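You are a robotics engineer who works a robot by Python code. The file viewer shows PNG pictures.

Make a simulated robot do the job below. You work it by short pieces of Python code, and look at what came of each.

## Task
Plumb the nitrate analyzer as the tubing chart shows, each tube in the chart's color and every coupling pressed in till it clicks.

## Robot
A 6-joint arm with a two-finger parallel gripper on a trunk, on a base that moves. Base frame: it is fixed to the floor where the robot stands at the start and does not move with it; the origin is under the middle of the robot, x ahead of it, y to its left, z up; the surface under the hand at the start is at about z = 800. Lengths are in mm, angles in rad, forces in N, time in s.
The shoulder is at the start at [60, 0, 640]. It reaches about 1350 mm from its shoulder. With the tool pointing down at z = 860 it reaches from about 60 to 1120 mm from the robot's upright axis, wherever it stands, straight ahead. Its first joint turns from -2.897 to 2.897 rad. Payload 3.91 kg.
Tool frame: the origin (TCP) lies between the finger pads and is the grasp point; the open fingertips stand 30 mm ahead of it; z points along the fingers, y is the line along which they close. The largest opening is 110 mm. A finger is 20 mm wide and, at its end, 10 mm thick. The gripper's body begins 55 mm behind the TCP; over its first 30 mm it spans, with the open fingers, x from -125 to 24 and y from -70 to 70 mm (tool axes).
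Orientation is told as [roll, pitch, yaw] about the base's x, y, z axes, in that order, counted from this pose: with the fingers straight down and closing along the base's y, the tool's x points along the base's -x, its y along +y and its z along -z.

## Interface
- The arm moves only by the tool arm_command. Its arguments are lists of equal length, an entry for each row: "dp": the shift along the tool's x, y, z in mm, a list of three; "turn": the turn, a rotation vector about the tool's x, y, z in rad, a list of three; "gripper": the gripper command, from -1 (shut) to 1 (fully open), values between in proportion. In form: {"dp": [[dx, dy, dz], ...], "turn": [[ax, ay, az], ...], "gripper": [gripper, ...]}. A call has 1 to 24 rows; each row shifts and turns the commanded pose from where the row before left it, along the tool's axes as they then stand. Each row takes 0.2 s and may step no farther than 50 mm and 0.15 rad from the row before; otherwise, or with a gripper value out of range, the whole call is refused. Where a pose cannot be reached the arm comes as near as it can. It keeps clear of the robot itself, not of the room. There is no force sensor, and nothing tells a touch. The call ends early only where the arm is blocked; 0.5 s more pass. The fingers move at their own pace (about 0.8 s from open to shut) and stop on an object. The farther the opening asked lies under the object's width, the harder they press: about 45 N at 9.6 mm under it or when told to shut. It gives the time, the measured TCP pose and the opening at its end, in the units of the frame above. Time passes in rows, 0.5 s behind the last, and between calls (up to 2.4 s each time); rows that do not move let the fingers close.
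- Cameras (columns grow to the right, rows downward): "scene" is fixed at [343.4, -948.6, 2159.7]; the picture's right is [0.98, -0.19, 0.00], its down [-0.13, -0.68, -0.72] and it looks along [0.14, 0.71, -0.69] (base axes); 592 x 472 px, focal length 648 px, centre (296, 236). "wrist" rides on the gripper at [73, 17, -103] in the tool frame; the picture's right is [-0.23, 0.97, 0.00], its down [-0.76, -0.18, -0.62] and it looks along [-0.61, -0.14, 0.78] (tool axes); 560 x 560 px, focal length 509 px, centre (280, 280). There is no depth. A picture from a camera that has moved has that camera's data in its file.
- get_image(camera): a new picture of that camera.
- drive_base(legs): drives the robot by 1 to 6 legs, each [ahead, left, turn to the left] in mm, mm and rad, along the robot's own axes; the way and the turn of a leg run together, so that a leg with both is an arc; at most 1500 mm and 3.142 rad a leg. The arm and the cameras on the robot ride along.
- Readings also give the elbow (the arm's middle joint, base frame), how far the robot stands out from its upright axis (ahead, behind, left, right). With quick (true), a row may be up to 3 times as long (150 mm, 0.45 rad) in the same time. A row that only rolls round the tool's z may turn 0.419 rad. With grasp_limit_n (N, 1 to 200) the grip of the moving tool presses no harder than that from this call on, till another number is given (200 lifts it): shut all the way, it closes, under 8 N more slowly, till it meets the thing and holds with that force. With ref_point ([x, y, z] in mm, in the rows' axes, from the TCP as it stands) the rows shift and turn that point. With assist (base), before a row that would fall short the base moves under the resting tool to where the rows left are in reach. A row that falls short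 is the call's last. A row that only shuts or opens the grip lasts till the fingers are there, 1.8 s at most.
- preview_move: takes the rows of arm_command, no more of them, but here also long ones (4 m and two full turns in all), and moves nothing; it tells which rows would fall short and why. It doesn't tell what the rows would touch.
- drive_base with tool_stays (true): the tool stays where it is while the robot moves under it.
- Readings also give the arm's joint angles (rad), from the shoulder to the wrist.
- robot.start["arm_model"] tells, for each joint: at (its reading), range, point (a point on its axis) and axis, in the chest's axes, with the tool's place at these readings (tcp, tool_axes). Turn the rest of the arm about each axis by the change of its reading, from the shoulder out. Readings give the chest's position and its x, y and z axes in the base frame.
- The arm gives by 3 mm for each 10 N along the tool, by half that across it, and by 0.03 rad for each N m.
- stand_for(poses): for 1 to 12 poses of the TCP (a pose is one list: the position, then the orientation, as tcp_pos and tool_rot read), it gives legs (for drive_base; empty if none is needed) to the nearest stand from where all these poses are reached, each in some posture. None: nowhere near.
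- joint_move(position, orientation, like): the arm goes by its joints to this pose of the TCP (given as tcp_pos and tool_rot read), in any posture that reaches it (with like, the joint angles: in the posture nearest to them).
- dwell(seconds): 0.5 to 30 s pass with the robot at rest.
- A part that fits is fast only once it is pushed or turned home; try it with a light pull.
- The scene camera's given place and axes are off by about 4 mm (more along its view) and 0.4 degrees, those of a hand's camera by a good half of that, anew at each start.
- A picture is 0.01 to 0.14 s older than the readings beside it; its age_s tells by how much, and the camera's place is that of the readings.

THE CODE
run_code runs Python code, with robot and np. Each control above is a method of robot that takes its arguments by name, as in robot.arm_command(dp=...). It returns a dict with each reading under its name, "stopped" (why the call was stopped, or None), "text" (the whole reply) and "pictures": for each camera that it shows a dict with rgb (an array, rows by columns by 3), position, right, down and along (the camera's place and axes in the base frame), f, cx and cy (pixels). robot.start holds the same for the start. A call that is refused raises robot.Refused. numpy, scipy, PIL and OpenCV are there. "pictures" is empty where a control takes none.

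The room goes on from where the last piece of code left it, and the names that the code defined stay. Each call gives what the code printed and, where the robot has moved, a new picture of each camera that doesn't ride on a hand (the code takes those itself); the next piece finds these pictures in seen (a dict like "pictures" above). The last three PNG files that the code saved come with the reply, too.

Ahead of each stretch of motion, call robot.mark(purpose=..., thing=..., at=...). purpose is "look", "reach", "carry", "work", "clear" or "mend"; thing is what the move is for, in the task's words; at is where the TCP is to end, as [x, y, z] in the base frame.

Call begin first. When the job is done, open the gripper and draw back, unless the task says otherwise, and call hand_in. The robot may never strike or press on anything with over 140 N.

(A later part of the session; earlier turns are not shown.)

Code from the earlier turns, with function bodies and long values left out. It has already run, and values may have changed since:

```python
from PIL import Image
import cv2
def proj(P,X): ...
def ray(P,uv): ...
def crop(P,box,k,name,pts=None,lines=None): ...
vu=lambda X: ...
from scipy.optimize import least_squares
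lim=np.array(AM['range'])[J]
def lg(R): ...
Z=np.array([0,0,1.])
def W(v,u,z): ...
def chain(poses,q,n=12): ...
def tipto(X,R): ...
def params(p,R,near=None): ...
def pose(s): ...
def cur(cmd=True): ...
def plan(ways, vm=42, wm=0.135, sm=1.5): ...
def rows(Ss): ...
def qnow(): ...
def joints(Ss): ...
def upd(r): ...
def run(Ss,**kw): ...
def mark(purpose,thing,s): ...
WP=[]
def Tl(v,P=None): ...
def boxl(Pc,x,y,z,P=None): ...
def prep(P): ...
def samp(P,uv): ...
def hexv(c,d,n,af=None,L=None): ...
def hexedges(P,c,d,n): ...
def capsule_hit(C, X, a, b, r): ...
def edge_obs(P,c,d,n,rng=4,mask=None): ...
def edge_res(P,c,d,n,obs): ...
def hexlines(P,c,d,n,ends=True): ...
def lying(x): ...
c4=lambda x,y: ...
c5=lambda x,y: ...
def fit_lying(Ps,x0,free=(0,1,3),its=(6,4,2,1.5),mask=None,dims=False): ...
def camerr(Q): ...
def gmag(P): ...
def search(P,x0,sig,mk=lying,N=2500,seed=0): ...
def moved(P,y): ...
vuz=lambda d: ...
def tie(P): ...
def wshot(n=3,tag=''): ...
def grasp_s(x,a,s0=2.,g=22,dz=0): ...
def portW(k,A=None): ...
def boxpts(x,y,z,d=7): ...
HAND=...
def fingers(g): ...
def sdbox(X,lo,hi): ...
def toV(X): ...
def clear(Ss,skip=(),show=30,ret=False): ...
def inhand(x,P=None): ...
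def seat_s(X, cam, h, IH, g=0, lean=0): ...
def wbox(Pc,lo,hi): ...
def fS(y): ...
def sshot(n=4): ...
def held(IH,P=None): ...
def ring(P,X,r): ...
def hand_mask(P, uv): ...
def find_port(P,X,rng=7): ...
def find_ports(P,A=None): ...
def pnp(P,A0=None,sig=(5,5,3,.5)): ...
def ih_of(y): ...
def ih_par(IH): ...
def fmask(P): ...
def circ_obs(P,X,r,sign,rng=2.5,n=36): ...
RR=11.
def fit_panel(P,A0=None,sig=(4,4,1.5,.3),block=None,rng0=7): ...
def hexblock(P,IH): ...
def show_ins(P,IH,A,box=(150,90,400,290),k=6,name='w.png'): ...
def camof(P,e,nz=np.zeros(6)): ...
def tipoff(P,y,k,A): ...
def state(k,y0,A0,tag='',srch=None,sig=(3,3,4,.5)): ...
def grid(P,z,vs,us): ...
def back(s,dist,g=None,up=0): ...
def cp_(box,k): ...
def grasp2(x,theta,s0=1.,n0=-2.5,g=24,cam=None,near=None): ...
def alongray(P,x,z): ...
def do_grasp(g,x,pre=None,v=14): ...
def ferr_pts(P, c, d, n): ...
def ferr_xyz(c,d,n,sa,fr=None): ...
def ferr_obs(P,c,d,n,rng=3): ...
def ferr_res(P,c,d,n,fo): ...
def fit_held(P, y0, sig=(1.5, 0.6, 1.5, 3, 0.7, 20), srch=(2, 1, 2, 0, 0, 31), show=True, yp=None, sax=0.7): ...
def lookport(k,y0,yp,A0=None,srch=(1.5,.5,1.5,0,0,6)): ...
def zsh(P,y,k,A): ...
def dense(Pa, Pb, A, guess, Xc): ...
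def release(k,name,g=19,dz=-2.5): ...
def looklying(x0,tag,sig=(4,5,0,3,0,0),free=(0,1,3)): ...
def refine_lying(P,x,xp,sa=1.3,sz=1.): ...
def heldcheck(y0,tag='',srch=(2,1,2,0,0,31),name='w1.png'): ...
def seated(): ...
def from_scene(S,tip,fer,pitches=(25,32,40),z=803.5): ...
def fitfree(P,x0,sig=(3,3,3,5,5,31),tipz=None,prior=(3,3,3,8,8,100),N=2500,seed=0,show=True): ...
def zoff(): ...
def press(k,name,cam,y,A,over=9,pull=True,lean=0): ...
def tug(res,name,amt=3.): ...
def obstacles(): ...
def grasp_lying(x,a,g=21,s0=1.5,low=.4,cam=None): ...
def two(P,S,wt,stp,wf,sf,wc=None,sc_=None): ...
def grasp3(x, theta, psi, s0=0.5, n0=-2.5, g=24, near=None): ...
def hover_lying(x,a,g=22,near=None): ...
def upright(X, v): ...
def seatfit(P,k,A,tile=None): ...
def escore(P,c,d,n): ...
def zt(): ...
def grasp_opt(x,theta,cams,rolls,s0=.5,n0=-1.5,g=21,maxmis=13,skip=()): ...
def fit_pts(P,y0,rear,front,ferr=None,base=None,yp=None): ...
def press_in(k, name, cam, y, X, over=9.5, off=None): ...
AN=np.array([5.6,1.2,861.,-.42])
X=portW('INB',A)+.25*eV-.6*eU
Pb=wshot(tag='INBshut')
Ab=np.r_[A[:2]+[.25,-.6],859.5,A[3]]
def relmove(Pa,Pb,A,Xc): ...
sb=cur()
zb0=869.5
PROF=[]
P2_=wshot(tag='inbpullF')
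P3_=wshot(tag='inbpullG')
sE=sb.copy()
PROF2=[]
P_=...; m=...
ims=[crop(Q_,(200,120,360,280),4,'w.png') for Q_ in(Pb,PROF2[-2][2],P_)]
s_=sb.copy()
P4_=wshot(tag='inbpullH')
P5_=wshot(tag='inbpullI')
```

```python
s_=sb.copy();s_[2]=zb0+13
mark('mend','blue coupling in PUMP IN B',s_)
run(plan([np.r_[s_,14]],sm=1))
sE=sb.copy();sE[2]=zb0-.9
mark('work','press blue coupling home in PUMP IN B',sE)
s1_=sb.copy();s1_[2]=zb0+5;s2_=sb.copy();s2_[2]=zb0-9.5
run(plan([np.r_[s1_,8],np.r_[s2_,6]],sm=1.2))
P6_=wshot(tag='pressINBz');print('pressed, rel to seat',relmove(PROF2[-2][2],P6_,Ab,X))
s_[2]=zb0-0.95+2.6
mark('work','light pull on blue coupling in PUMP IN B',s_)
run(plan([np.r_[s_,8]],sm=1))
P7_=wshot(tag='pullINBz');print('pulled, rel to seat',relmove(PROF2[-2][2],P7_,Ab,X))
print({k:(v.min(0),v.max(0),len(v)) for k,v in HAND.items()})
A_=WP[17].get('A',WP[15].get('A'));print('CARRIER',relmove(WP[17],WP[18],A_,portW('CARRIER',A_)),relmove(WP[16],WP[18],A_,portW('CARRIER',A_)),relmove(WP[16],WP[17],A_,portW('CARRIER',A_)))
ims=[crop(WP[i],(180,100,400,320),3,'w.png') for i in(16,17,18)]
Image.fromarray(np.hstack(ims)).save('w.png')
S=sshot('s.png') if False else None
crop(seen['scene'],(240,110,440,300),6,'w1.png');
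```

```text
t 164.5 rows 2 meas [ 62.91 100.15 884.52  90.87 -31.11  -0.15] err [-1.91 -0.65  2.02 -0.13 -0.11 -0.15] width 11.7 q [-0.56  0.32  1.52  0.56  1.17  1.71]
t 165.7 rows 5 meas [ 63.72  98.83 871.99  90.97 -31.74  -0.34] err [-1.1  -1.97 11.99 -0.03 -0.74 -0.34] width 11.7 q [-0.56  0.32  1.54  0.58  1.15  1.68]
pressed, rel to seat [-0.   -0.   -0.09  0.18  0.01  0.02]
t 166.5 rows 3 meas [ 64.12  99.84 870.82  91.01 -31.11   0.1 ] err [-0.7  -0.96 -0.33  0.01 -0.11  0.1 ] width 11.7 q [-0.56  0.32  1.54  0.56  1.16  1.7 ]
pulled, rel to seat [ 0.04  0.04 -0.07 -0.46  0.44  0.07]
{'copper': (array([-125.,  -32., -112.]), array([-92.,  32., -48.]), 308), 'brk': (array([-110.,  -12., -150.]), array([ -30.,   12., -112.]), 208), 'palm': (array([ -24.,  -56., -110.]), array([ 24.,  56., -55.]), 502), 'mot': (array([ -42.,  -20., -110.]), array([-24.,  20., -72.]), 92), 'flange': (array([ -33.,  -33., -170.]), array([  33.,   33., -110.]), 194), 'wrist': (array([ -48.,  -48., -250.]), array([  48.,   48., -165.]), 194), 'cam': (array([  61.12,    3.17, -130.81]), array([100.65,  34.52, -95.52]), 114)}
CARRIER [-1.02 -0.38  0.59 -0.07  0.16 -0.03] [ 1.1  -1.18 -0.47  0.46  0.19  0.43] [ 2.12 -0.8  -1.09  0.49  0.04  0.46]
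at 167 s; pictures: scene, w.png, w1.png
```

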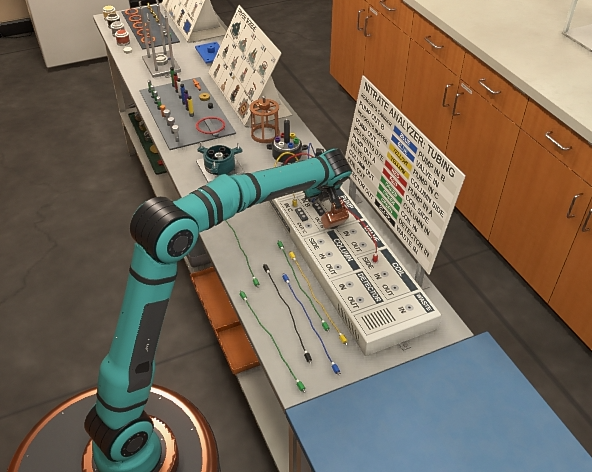

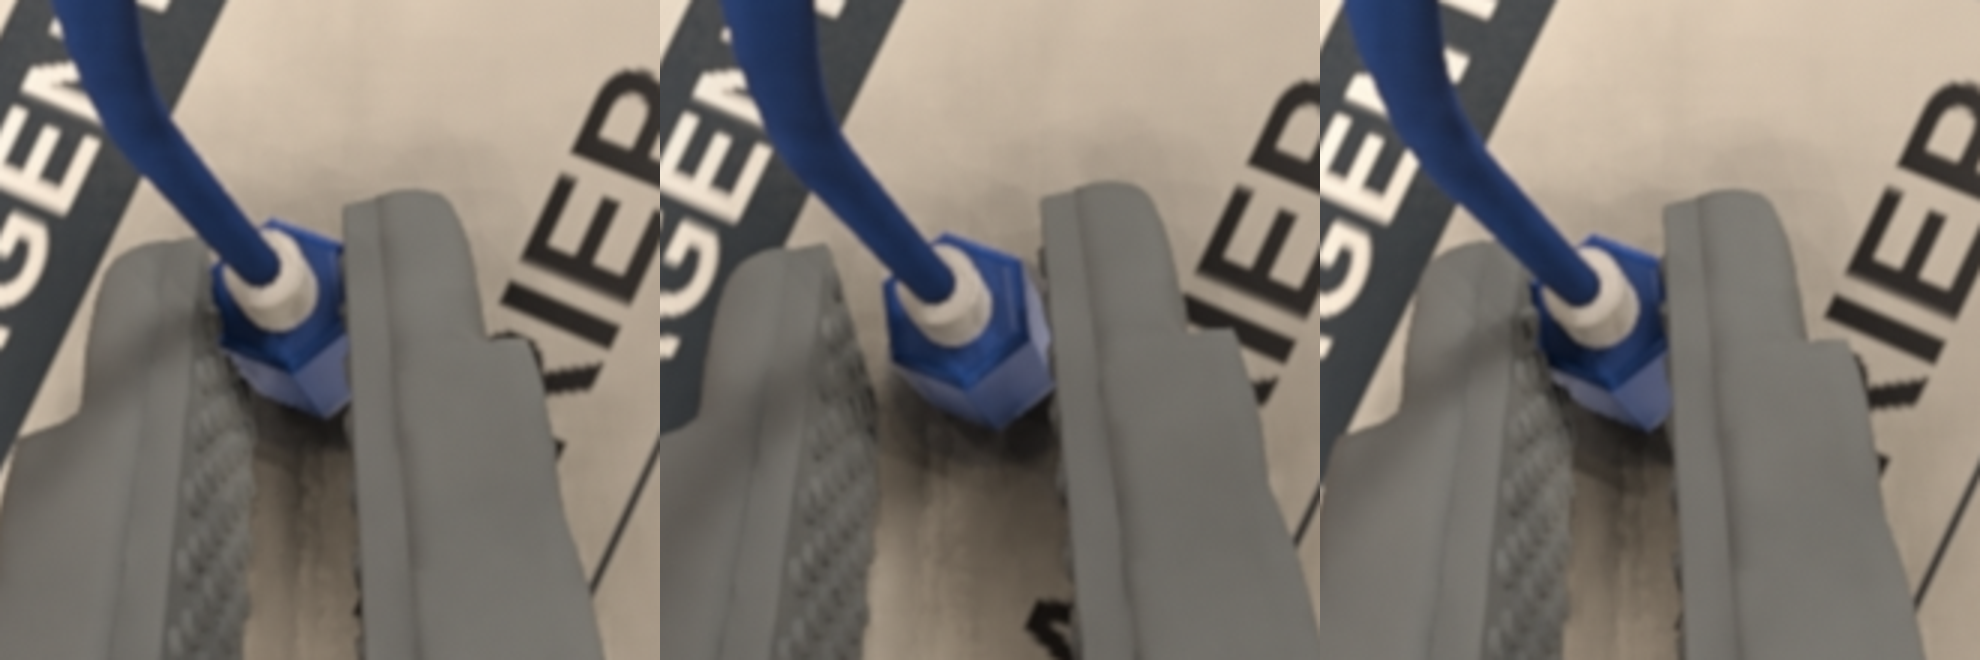

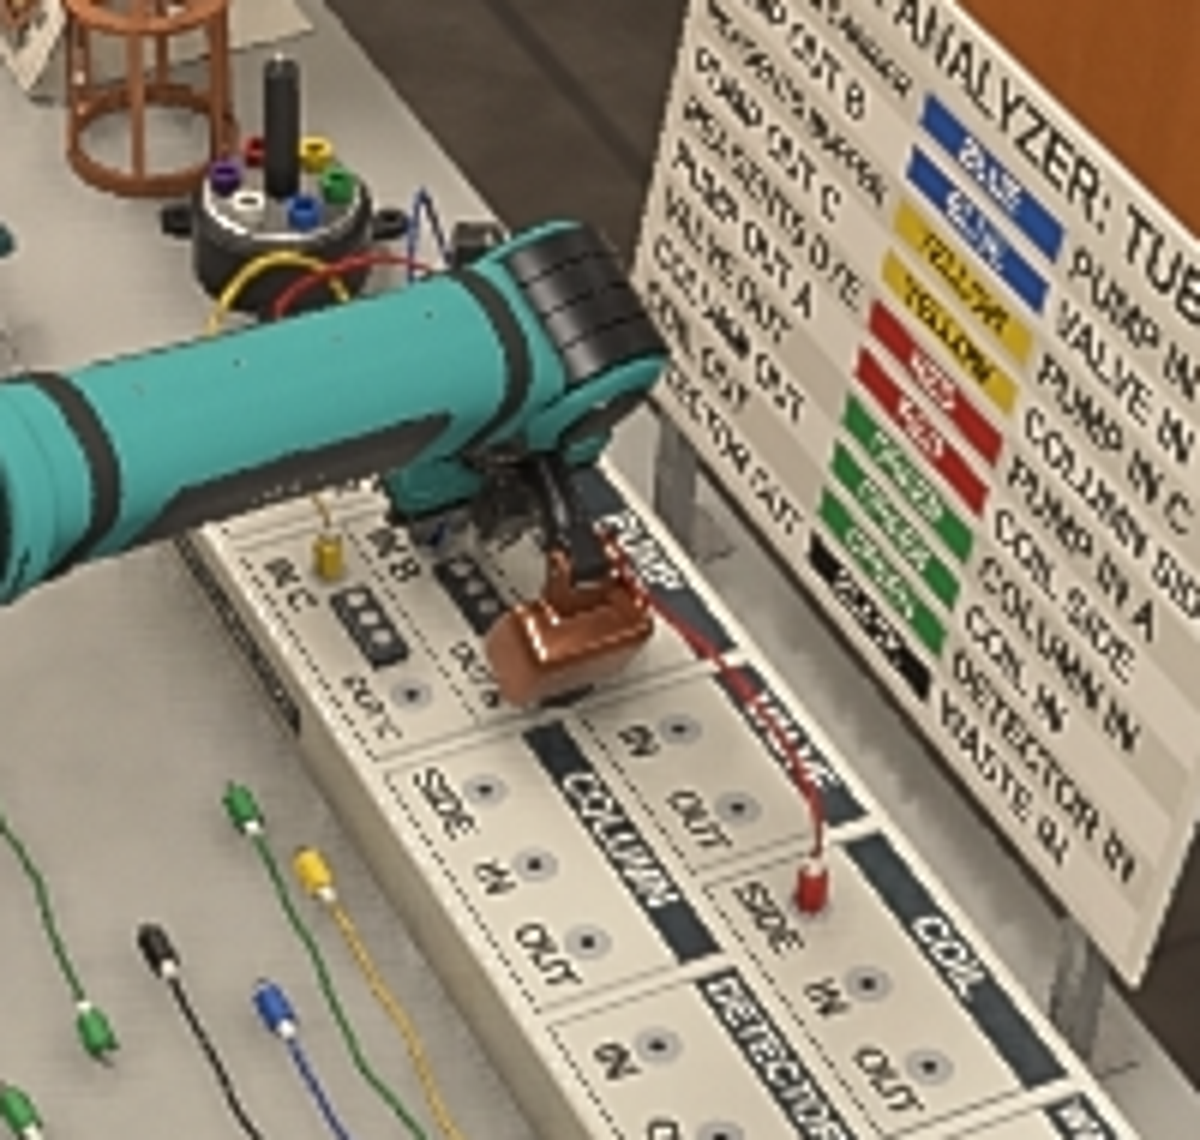

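```python
done_at={'INB':10,'CARRIER':18,'INA':23,'DYE':28,'BUFFER':33,'INC':39,'OUTA':49,'KSIDE':59}
tiles=[]
for k in ['CARRIER','INB','INA','BUFFER','DYE','INC']:
    for i,P_ in enumerate(WP[:62]):
        if i<=done_at[k] or 'A' not in P_: continue
        Xk=portW(k,P_['A'])
        if (Xk-P_['position'])@P_['along']<40: continue
        q=proj(P_,Xk+Z*10)
        if (q<30).any() or (q>530).any() or hand_mask(P_,q[None])[0]: continue
        try: tiles.append((k,i,seatfit(P_,k,P_['A'])))
        except Exception as e: print(k,i,e)
print([(k,i) for k,i,t in tiles])
T=[cv2.resize(np.array(t),(300,300)) for k,i,t in tiles]
while len(T)%6: T.append(T[0]*0)
Image.fromarray(np.vstack([np.hstack(T[i:i+6]) for i in range(0,len(T),6)])).save('w.png')
```

```text
CARRIER  in hovDYE       height 1.1 lean (2.3,0.5) ring pts 51 shift [-0.29  0.05] view 42 deg edges 68
CARRIER  in hovBUFFER    height 1.5 lean (1.3,1.2) ring pts 49 shift [-0.71 -0.15] view 29 deg edges 70
CARRIER  in pressBUFFER  height 1.6 lean (-1.3,1.0) ring pts 49 shift [-0.41  0.38] view 33 deg edges 79
INB      in hovINA       height 2.5 lean (-0.9,3.1) ring pts 47 shift [0.29 0.06] view 22 deg edges 63
INB      in pressINA     height 2.5 lean (-1.1,3.2) ring pts 52 shift [-0.36  0.15] view 26 deg edges 72
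INB      in hovINC       height 1.1 lean (0.2,2.9) ring pts 50 shift [ 0.15 -0.05] view 29 deg edges 75
INB      in hovINB2      height 0.6 lean (-1.1,2.5) ring pts 32 shift [ 0.19 -0.95] view 8 deg edges 56
INA      in hovINB2      height 0.8 lean (-0.6,-0.0) ring pts 35 shift [-0.53 -0.93] view 13 deg edges 75
BUFFER   in hovINC       height 0.6 lean (0.5,0.3) ring pts 52 shift [0.37 0.38] view 40 deg edges 67
DYE      in hovBUFFER    height -0.1 lean (1.6,-0.1) ring pts 39 shift [ 0.5  -0.62] view 16 deg edges 72
DYE      in pressBUFFER  height -0.3 lean (2.5,-0.9) ring pts 31 shift [ 0.79 -0.41] view 19 deg edges 81
DYE      in hovINC       height 0.8 lean (1.8,0.4) ring pts 50 shift [0.12 0.47] view 35 deg edges 61
INC      in hovINB2      height 1.1 lean (0.1,1.8) ring pts 50 shift [ 0.58 -1.05] view 22 deg edges 74
[('CARRIER', 26), ('CARRIER', 31), ('CARRIER', 32), ('INB', 21), ('INB', 22), ('INB', 37), ('INB', 60), ('INA', 60), ('BUFFER', 37), ('DYE', 31), ('DYE', 32), ('DYE', 37), ('INC', 60)]
at 167 s; pictures: t.png, w.png
```

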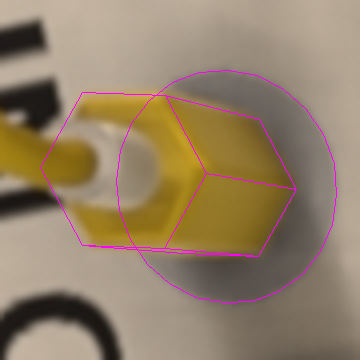

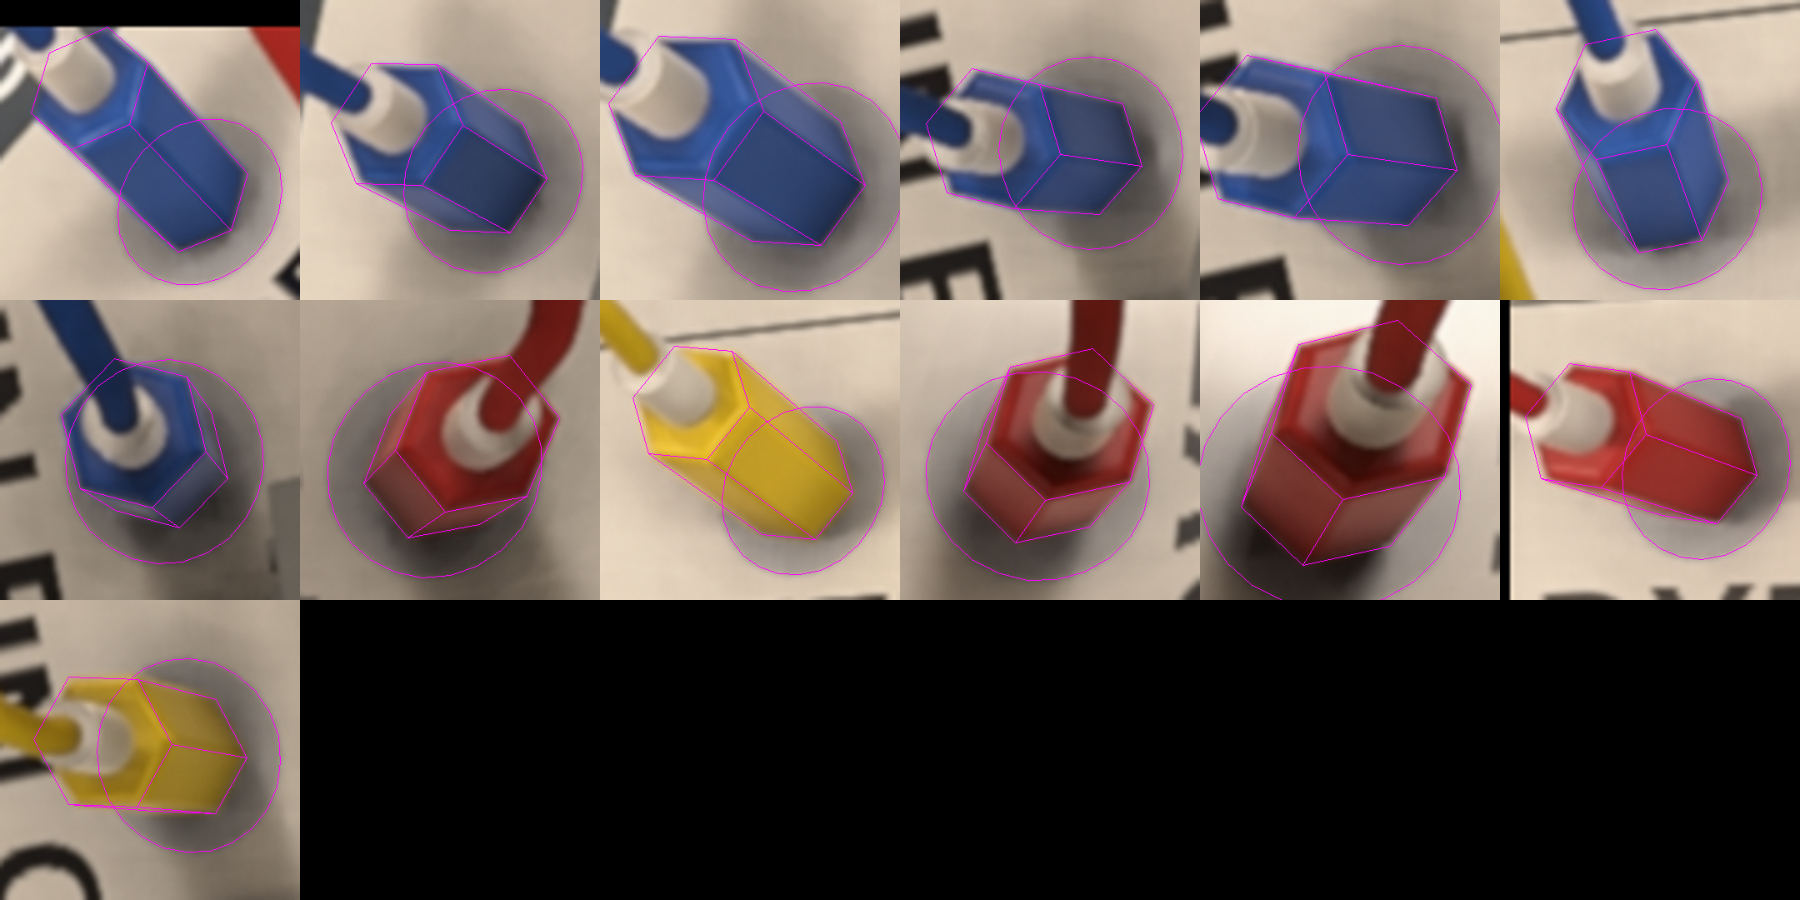

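```python
S=seen['scene']
def onplane(P,uv,a,b):
    n=np.cross(b-a,Z);d=ray(P,np.array(uv,float));t=((a-P['position'])@n)/(d@n);return P['position']+t*d
print(toV(np.array([onplane(S,(240+423/6,110+190/6),portW('CARRIER'),portW('INB')),onplane(S,(240+280/6,110+258/6),portW('BUFFER'),portW('INC')),onplane(S,(240+380/6,110+258/6),portW('DYE'),portW('INA'))])))
def arch(k1,k2,Lt=290,n=40):
    # rough shape of a tube standing in two ports (elastica with upright ends)
    a,b=portW(k1)+Z*31,portW(k2)+Z*31;D=np.linalg.norm(b-a);e=(b-a)/D;ds=Lt/n
    from scipy.optimize import minimize
    th0=np.linspace(0,np.pi,n)
    f=lambda th:np.sum(np.diff(np.r_[0,th,np.pi])**2)
    s=minimize(f,th0,constraints=[dict(type='eq',fun=lambda th:np.array([np.sum(np.sin(th))*ds-D,np.sum(np.cos(th))*ds])/100)],method='SLSQP')
    return a+np.r_[0,np.cumsum(np.sin(s.x))*ds][:,None]*e+np.r_[0,np.cumsum(np.cos(s.x))*ds][:,None]*Z
TUBES={k:arch(*k) for k in [('CARRIER','INB'),('DYE','INA'),('BUFFER','INC'),('OUTA','KSIDE')]}
for k,t in TUBES.items(): print(k,t[:,2].max())
L=[]
for t in TUBES.values():
    q=proj(S,t);L+=[(q[i],q[i+1]) for i in range(0,len(q)-1,2)]
crop(S,(240,110,440,300),6,'w1.png',pts=[q for t in TUBES.values() for q in proj(S,t)]);
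```

```text
[[   7.17    8.67 1157.96]
 [ -83.9   -44.2  1183.81]
 [  54.71  156.56 1007.45]]
('CARRIER', 'INB') 1007.3186719057961
('DYE', 'INA') 997.8058451391885
('BUFFER', 'INC') 1007.3186718567937
('OUTA', 'KSIDE') 974.9867971903665
at 167 s; pictures: w1.png
```

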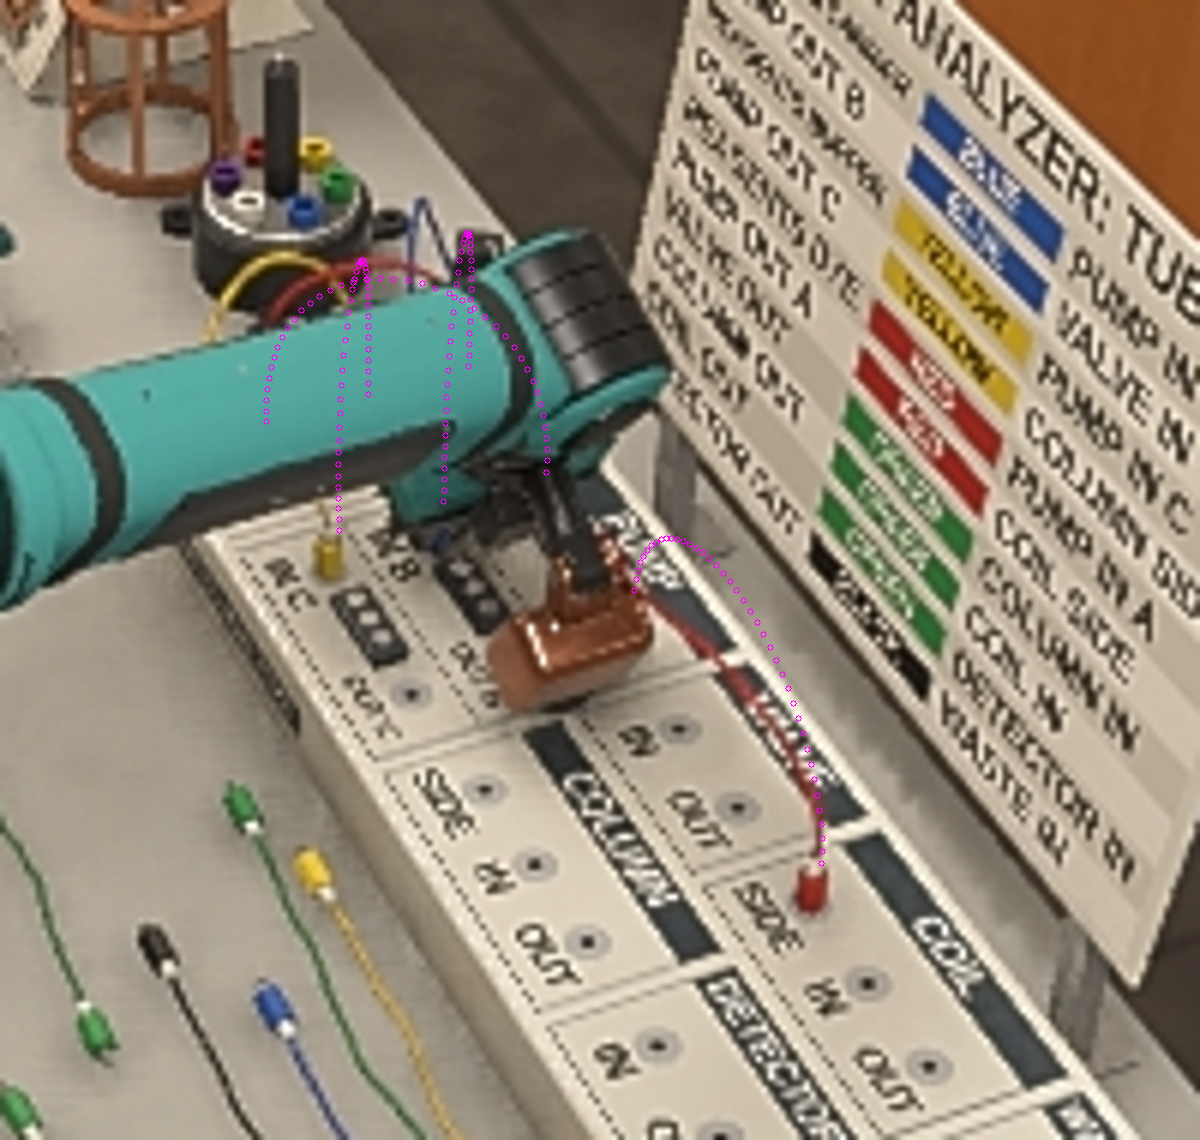

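```python
from scipy.spatial import cKDTree
def tclear(Ss,show=25,skip=()):
    best={}
    for i,s in enumerate(np.atleast_2d(Ss)):
        p,R=pose(s)
        for hn,H in list(HAND.items())+[('fing',fingers(s[6]))]:
            T=cKDTree(p+H@R.T)
            for k,t in TUBES.items():
                d=T.query(t)[0].min()
                if d<best.get((hn,k),(1e9,))[0]:best[(hn,k)]=(round(float(d),1),i)
    print('tubes:',sorted((v[0],k[0],k[1][0],v[1]) for k,v in best.items() if v[0]<show and k[1][0] not in skip)[:10])
def dense(Ss,n=3):
    Ss=np.vstack([cur(),Ss]);return np.array([Ss[i]+(Ss[i+1]-Ss[i])*t for i in range(len(Ss)-1) for t in np.arange(1,n+1)/n])
so=cur();so[2]-=2.6;so[6]=19
xc=vu(portW('CARRIER'));print(xc)
aC=48
gC=np.array([xc[0],xc[1],871.,125,aC,0,24]);gC[:2]-=2.5*np.array([np.cos(np.radians(125)),np.sin(np.radians(125))])
hC=back(gC,32)
ways=[np.r_[back(so,22),14],back(so,70,24,15),[62,55,1020,95,-15,0,24],[70,140,1062,108,15,0,24],[75,270,1030,120,42,0,24],back(gC,90,up=10),np.r_[hC,25]]
Ss=plan(ways);print(len(Ss));print(np.round(joints(Ss),2)[::3]);clear(dense(Ss));tclear(dense(Ss)[12:]);clear([gC]);tclear([gC]);print(lim)
```

```text
[123.03 195.34]
20
[[-0.56  0.33  1.53  0.56  1.16  1.69]
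 [-0.53  0.29  1.43  0.5   1.31  1.74]
 [-0.64  0.37  1.13  0.13  1.61  1.85]
 [-0.8   0.49  0.89 -0.22  1.81  1.8 ]
 [-0.97  0.64  0.74 -0.59  1.89  1.7 ]
 [-1.03  0.63  0.96 -0.8   1.71  1.74]
 [-0.99  0.61  1.13 -0.83  1.57  1.79]]
clear: [(-2.1, 'fing', 'INB', 2), (6.2, 'fing', 'analyzer', 0), (9.9, 'fing', 'blk1', 3), (12.3, 'fing', 'CARRIER', 59), (13.8, 'copper', 'analyzer', 0), (14.3, 'fing', 'BUFFER', 59), (18.9, 'copper', 'OUTA', 0), (27.9, 'fing', 'INA', 0)]
tubes: [(16.9, 'copper', 'OUTA', 0), (18.7, 'fing', 'CARRIER', 47), (19.6, 'fing', 'BUFFER', 45)]
clear: [(1.6, 'fing', 'CARRIER', 0), (2.6, 'fing', 'analyzer', 0), (9.9, 'fing', 'BUFFER', 0)]
tubes: [(1.7, 'copper', 'CARRIER', 0), (11.5, 'palm', 'BUFFER', 0), (12.6, 'fing', 'CARRIER', 0), (19.6, 'fing', 'BUFFER', 0)]
[[-2.86  2.86]
 [-1.47  2.06]
 [ 0.03  2.57]
 [-2.86  2.86]
 [-2.01  2.01]
 [-3.    3.  ]]
at 167 s; pictures: none, as the robot has not moved
```

```python
aC=54
gC=np.array([xc[0],xc[1],873.,125,aC,0,24]);gC[:2]-=2.5*np.array([np.cos(np.radians(125)),np.sin(np.radians(125))])
hC=back(gC,30);clear([gC]);tclear([gC])
so=release('INB','blue coupling in PUMP IN B',g=19,dz=-2.6)
mark('mend','blue coupling in CARRIER',hC)
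ways=[np.r_[back(so,22),14],back(so,70,24,15),[62,55,1015,95,-15,0,24],[70,140,1052,108,17,0,24],[75,268,1020,120,46,0,24],back(gC,85,up=12),np.r_[hC,25]]
Ss=plan(ways);print(np.abs(joints(Ss)).max(0));tclear(dense(Ss)[12:])
run(Ss)
P=wshot(tag='hovCARRIER2');Image.fromarray(P['rgb']).resize((1120,1120),Image.BICUBIC).save('w.png')
```

```text
clear: [(1.6, 'fing', 'CARRIER', 0), (3.9, 'fing', 'analyzer', 0), (9.8, 'fing', 'BUFFER', 0), (26.2, 'cam', 'distr', 0)]
tubes: [(11.1, 'copper', 'CARRIER', 0), (12.8, 'fing', 'CARRIER', 0), (18.5, 'palm', 'BUFFER', 0), (19.7, 'fing', 'BUFFER', 0)]
t 167.2 rows 2 meas [ 62.51 100.25 869.38  90.98 -31.34  -0.24] err [-2.32 -0.55  0.83 -0.02 -0.34 -0.24] width 18.9 q [-0.56  0.32  1.54  0.57  1.15  1.69]
[1.04 0.67 1.54 0.92 1.87 1.85]
tubes: [(16.5, 'copper', 'OUTA', 0), (19.7, 'fing', 'BUFFER', 49), (19.8, 'fing', 'CARRIER', 50)]
t 171.9 rows 21 meas [110.2  211.71 894.39 124.68  53.57  -0.24] err [-0.34 -1.47  3.75 -0.32 -0.43 -0.24] width 23.5 q [-0.99  0.61  1.16 -0.92  1.58  1.83]
at 172 s; pictures: scene, w.png
```

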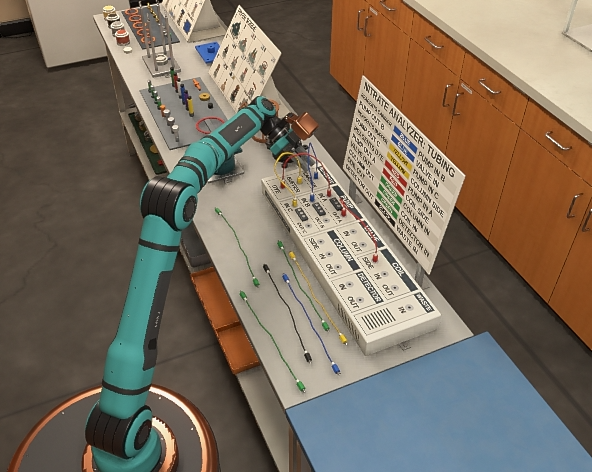

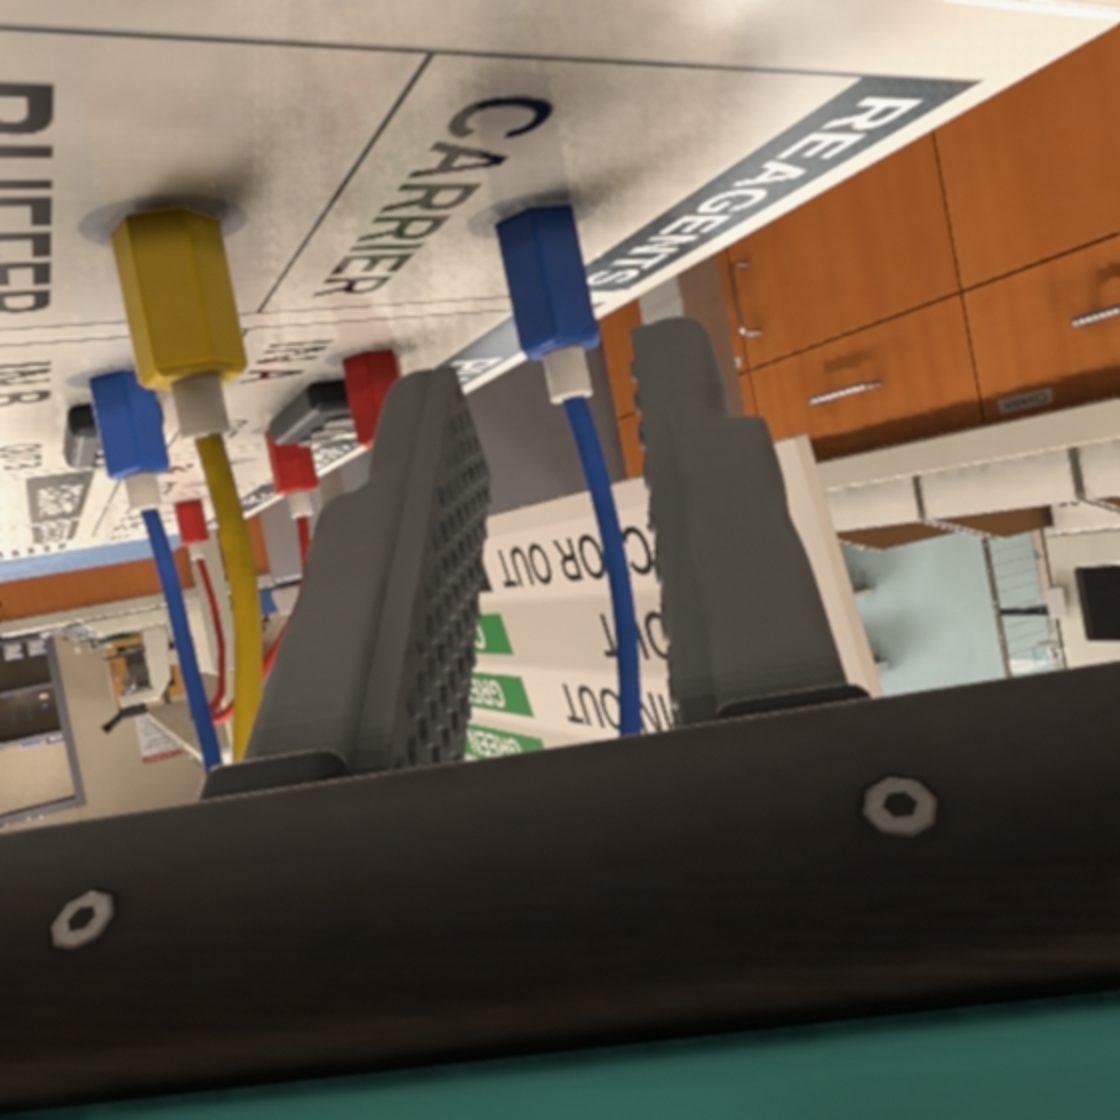

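```python
im=Image.fromarray(P['rgb'])
T=[np.array(im.crop(b).resize((900,900),Image.BICUBIC).rotate(180)) for b in((220,85,340,205),(25,85,165,225))]
Image.fromarray(np.hstack(T)).save('w1.png')
L=[]
for k in('CARRIER','BUFFER','INB','INA'): L+=ring(P,portW(k),RR)+hexlines(P,*upright(portW(k),[0,0,0,0]))
crop(P,(0,60,340,280),4,'w.png',lines=L);
```

```text
at 172 s; pictures: w1.png, w.png
```

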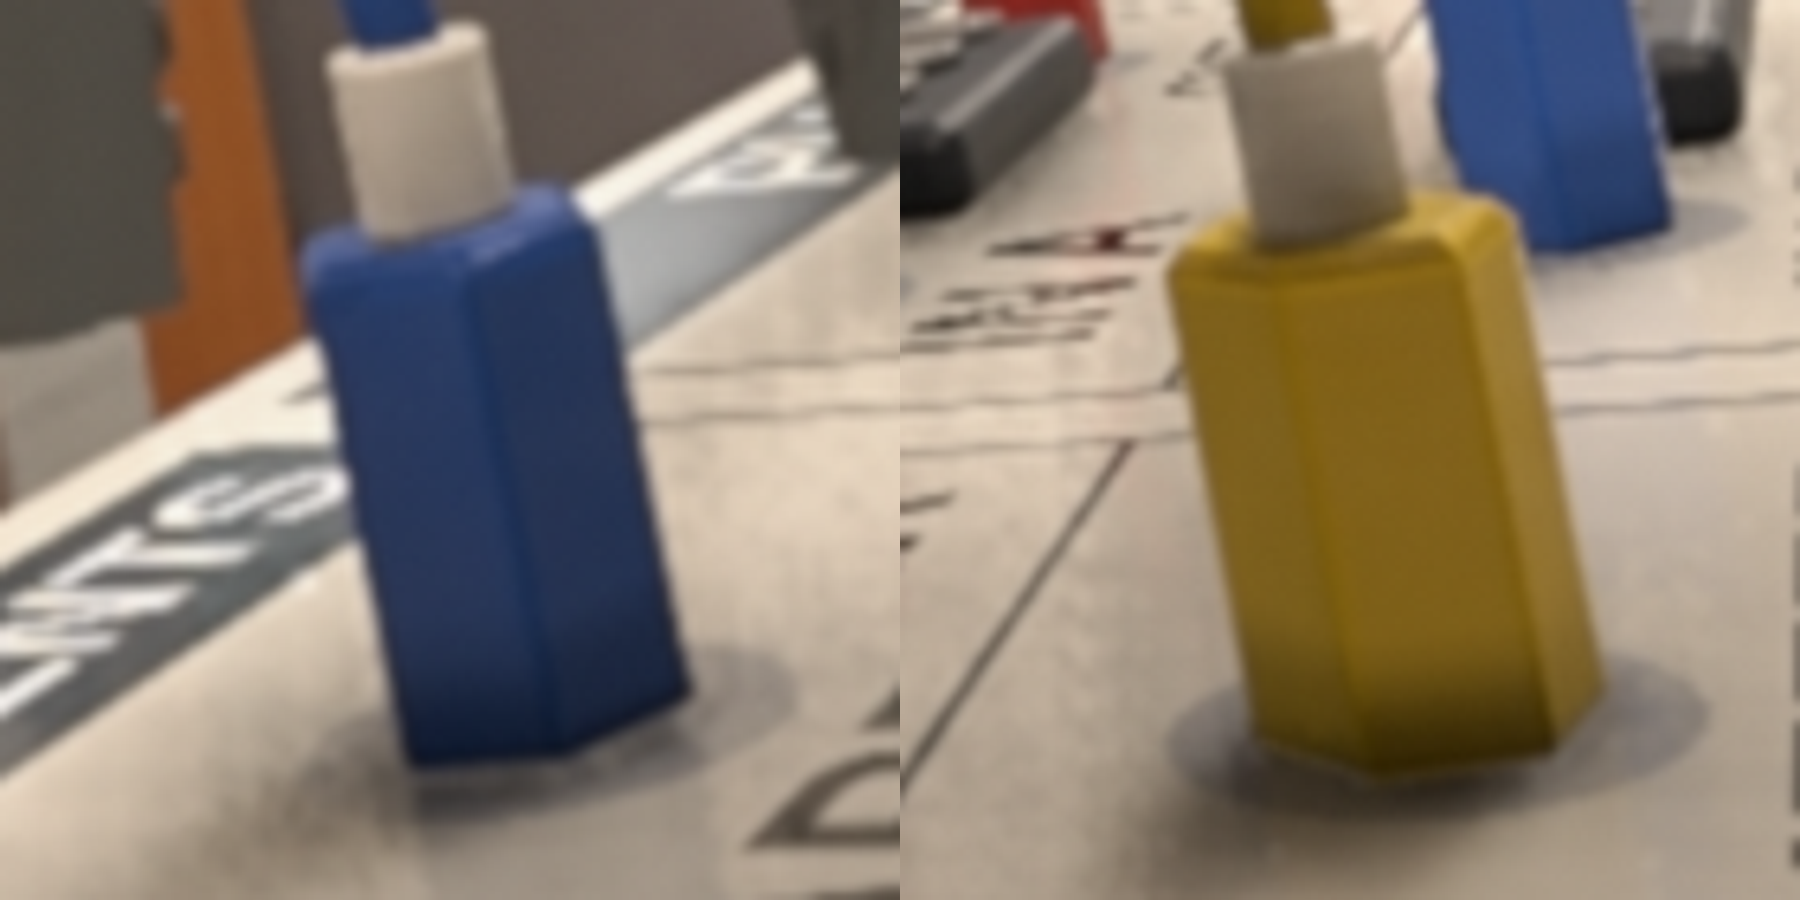

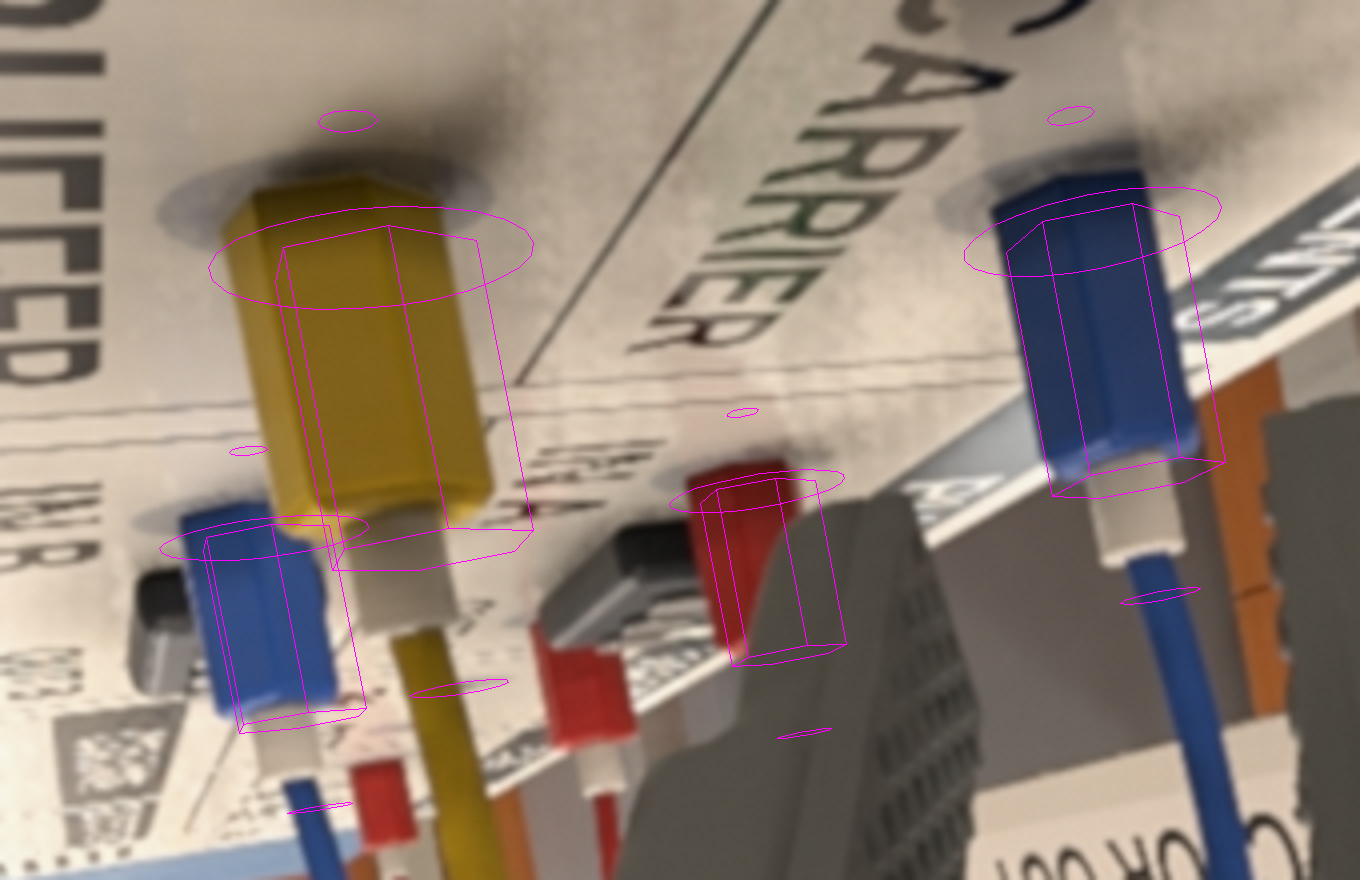

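```python
hm=lambda Xx,uv:hand_mask(P,uv)
ks=['CARRIER','BUFFER']
def mkk(k,w):
    i=ks.index(k);return upright(portW(k,np.r_[w[:3],AN[3]]),[w[3] if i==0 else 0,w[4+i],0,0])
w=np.array([AN[0]-1.5,AN[1]+1,857.7,0,5,47.]);
for i,k in enumerate(ks):
    v,sc=search(P,[w[0],w[1],w[2],w[4+i]],[1.5,1.5,1,31],mk=lambda v:upright(portW(k,np.r_[v[:3],AN[3]]),[0,v[3],0,0]),N=1500);print(k,v,sc);w[4+i]=v[3]
    if i==0:w[:3]=v[:3]
for rng in(4,3,2,1.5):
    ob={k:(edge_obs(P,*mkk(k,w),rng=rng,mask=hm),ferr_obs(P,*mkk(k,w),rng=rng+1)) for k in ks}
    w=least_squares(lambda w:np.concatenate([np.r_[edge_res(P,*mkk(k,w),ob[k][0])/.6,ferr_res(P,*mkk(k,w),ob[k][1])/.6] for k in ks]),w,loss='soft_l1').x
print(w)
Ac=np.r_[w[:3],AN[3]];L=[]
for k in ks: L+=ring(P,portW(k,Ac),RR)+hexlines(P,*mkk(k,w),ends=False)
for k in('INB','INA'): L+=ring(P,portW(k,Ac),RR)
crop(P,(0,60,340,280),5,'w.png',lines=L)
print('port in reading frame',toV(portW('CARRIER',Ac)[None]),'hand',cur(False))
```

```text
CARRIER [  3.65   1.92 858.55 -26.7 ] 6.610743390283986
BUFFER [  2.64   4.2  859.74  71.85] 5.788441742136523
[  2.56   4.68 859.25   0.12 -32.86  71.82]
port in reading frame [[119.99 198.83 859.25]] hand [110.2  211.71 894.39 124.68  53.57  -0.24  24.  ]
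at 172 s; pictures: w.png
```

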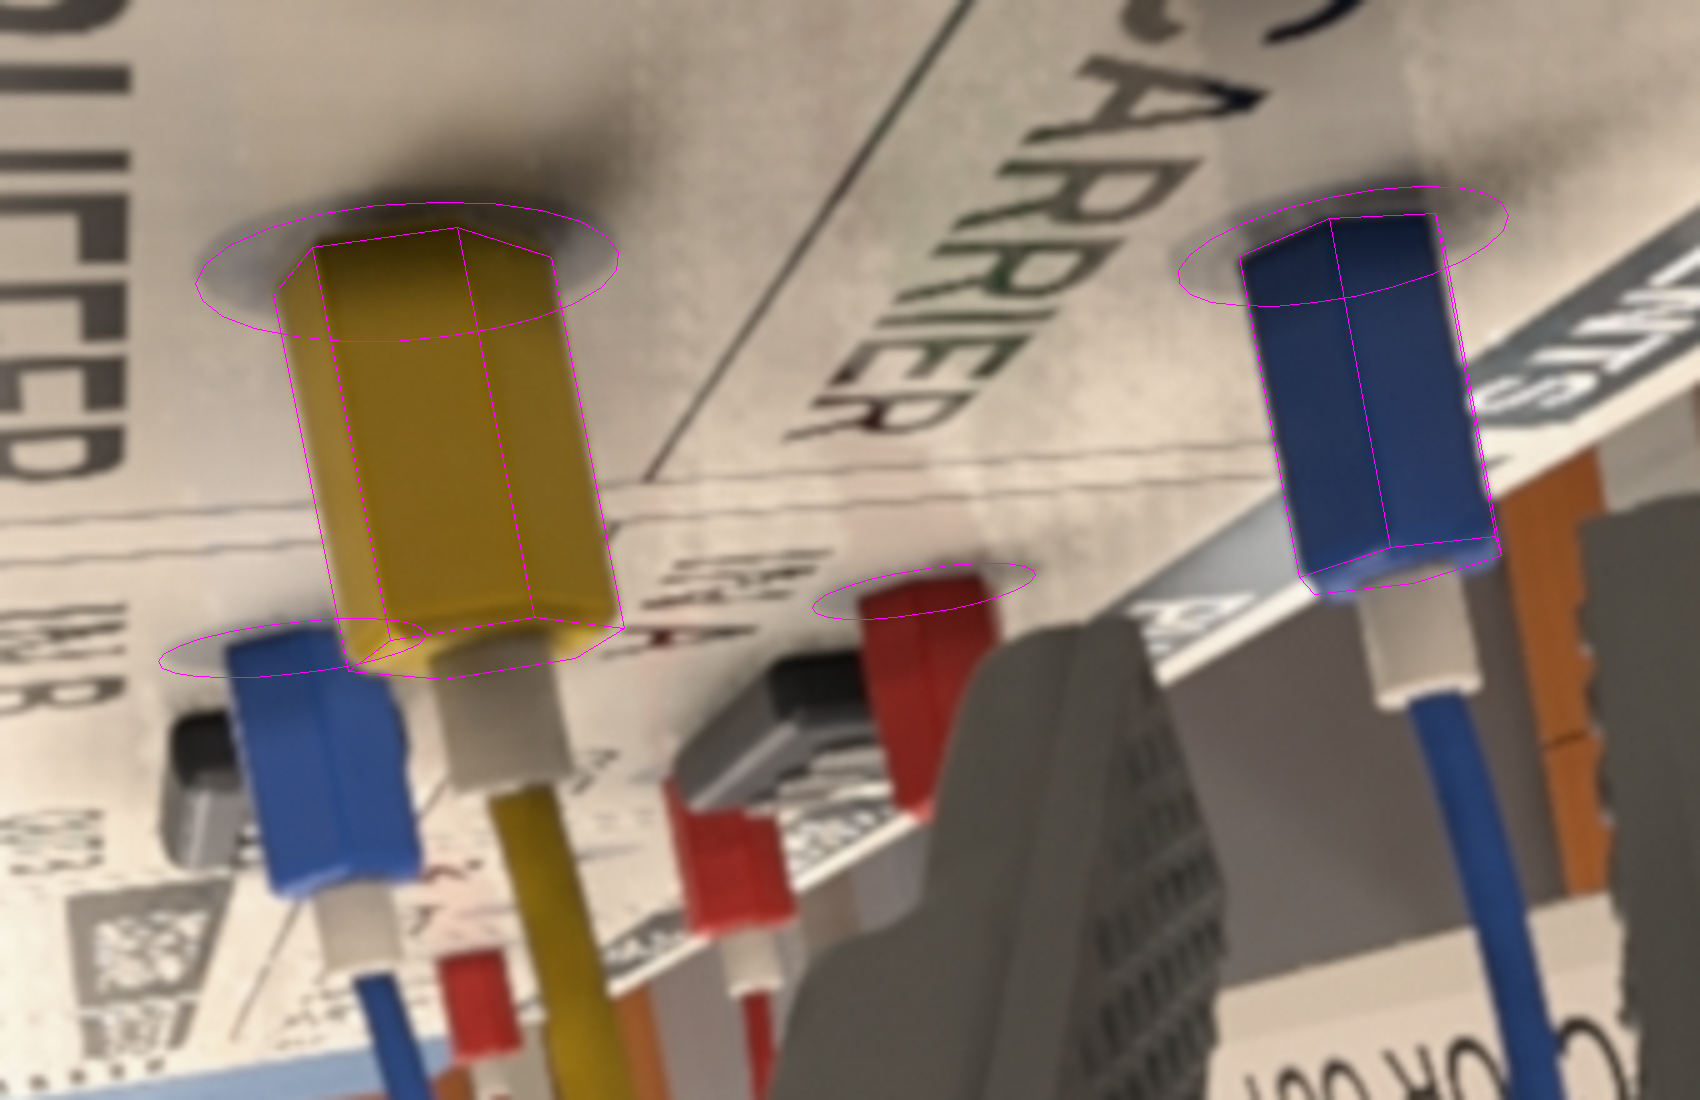

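```python
c0=cur();ea=np.array([np.cos(np.radians(123)),np.sin(np.radians(123))]);el=np.array([np.cos(np.radians(33)),np.sin(np.radians(33))])
gC=np.r_[c0[:2]-21*ea+1.0*el,870.,123.3,54.3,0,22];clear([gC]);tclear([gC])
mark('reach','blue coupling in CARRIER',gC)
run(plan([np.r_[gC,14]],sm=1.2))
Pa=wshot(tag='CARopen');crop(Pa,(170,90,400,320),4,'w.png');
Image.fromarray(Pa['rgb']).save('w1.png')
```

```text
clear: [(0.7, 'fing', 'CARRIER', 0), (0.9, 'fing', 'analyzer', 0), (12.1, 'fing', 'BUFFER', 0), (19.2, 'cam', 'distr', 0)]
tubes: [(13.1, 'copper', 'CARRIER', 0), (13.6, 'fing', 'CARRIER', 0), (22.1, 'fing', 'BUFFER', 0), (23.6, 'palm', 'BUFFER', 0)]
t 173.1 rows 4 meas [123.67 194.16 872.1  123.32  54.09  -0.37] err [ 0.86 -1.95  2.1   0.02 -0.21 -0.37] width 21.7 q [-0.97  0.62  1.19 -0.93  1.56  1.86]
at 173 s; pictures: scene, w.png, w1.png
```

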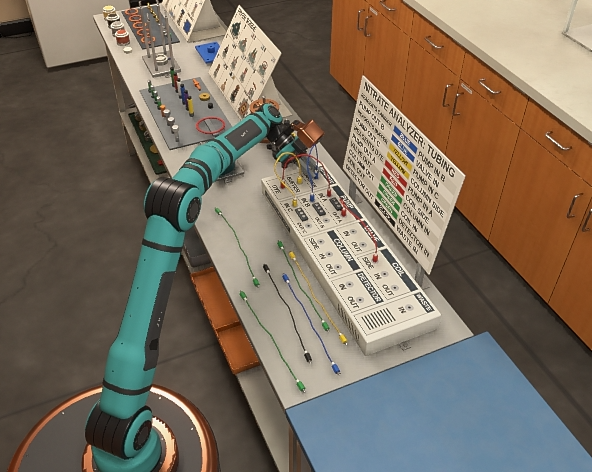

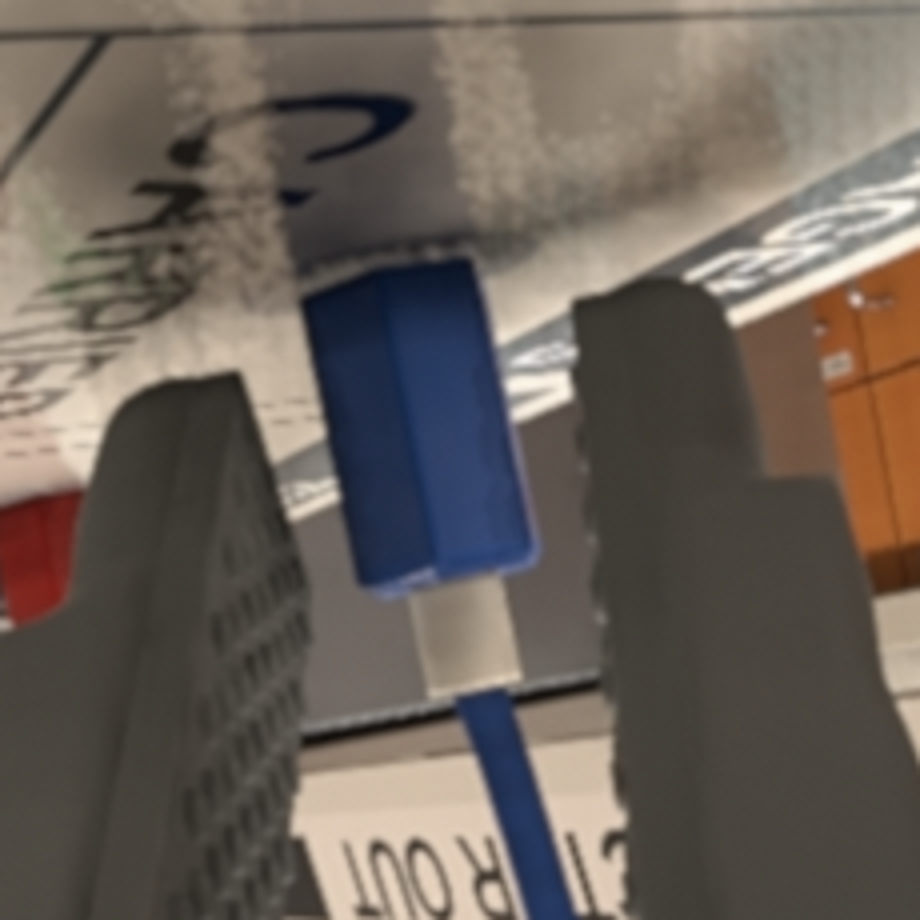

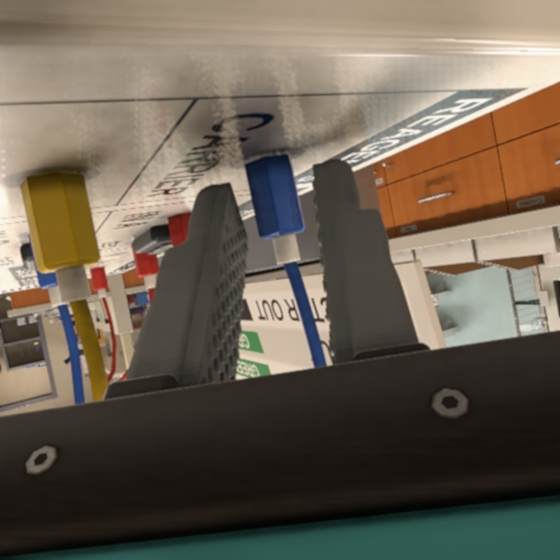

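```python
hm=lambda Xx,uv:hand_mask(Pa,uv)
mk=lambda v:upright(W(*v[:3]),[0,v[3],0,0])
v,sc=search(Pa,[122,195.5,860,-33],[2,2,1.5,3],mk=mk,N=1500)
for rng in(3,2,1.5):
    ob=edge_obs(Pa,*mk(v),rng=rng,mask=hm);fo=ferr_obs(Pa,*mk(v),rng=rng+1)
    v=least_squares(lambda w:np.r_[edge_res(Pa,*mk(w),ob)/.6,ferr_res(Pa,*mk(w),fo)/.6],v,loss='soft_l1').x
m=cur(False);d=v[:2]-m[:2];print(v,'along',d@ea,'lateral',d@el,'tip above shoulder',m[2]-v[2])
crop(Pa,(170,90,400,320),4,'w.png',lines=hexlines(Pa,*mk(v),ends=False));
```

```text
[119.71 198.72 859.3  -29.09] along 5.981616188702808 lateral -0.83540477730326 tip above shoulder 12.802696691871347
at 173 s; pictures: w.png
```

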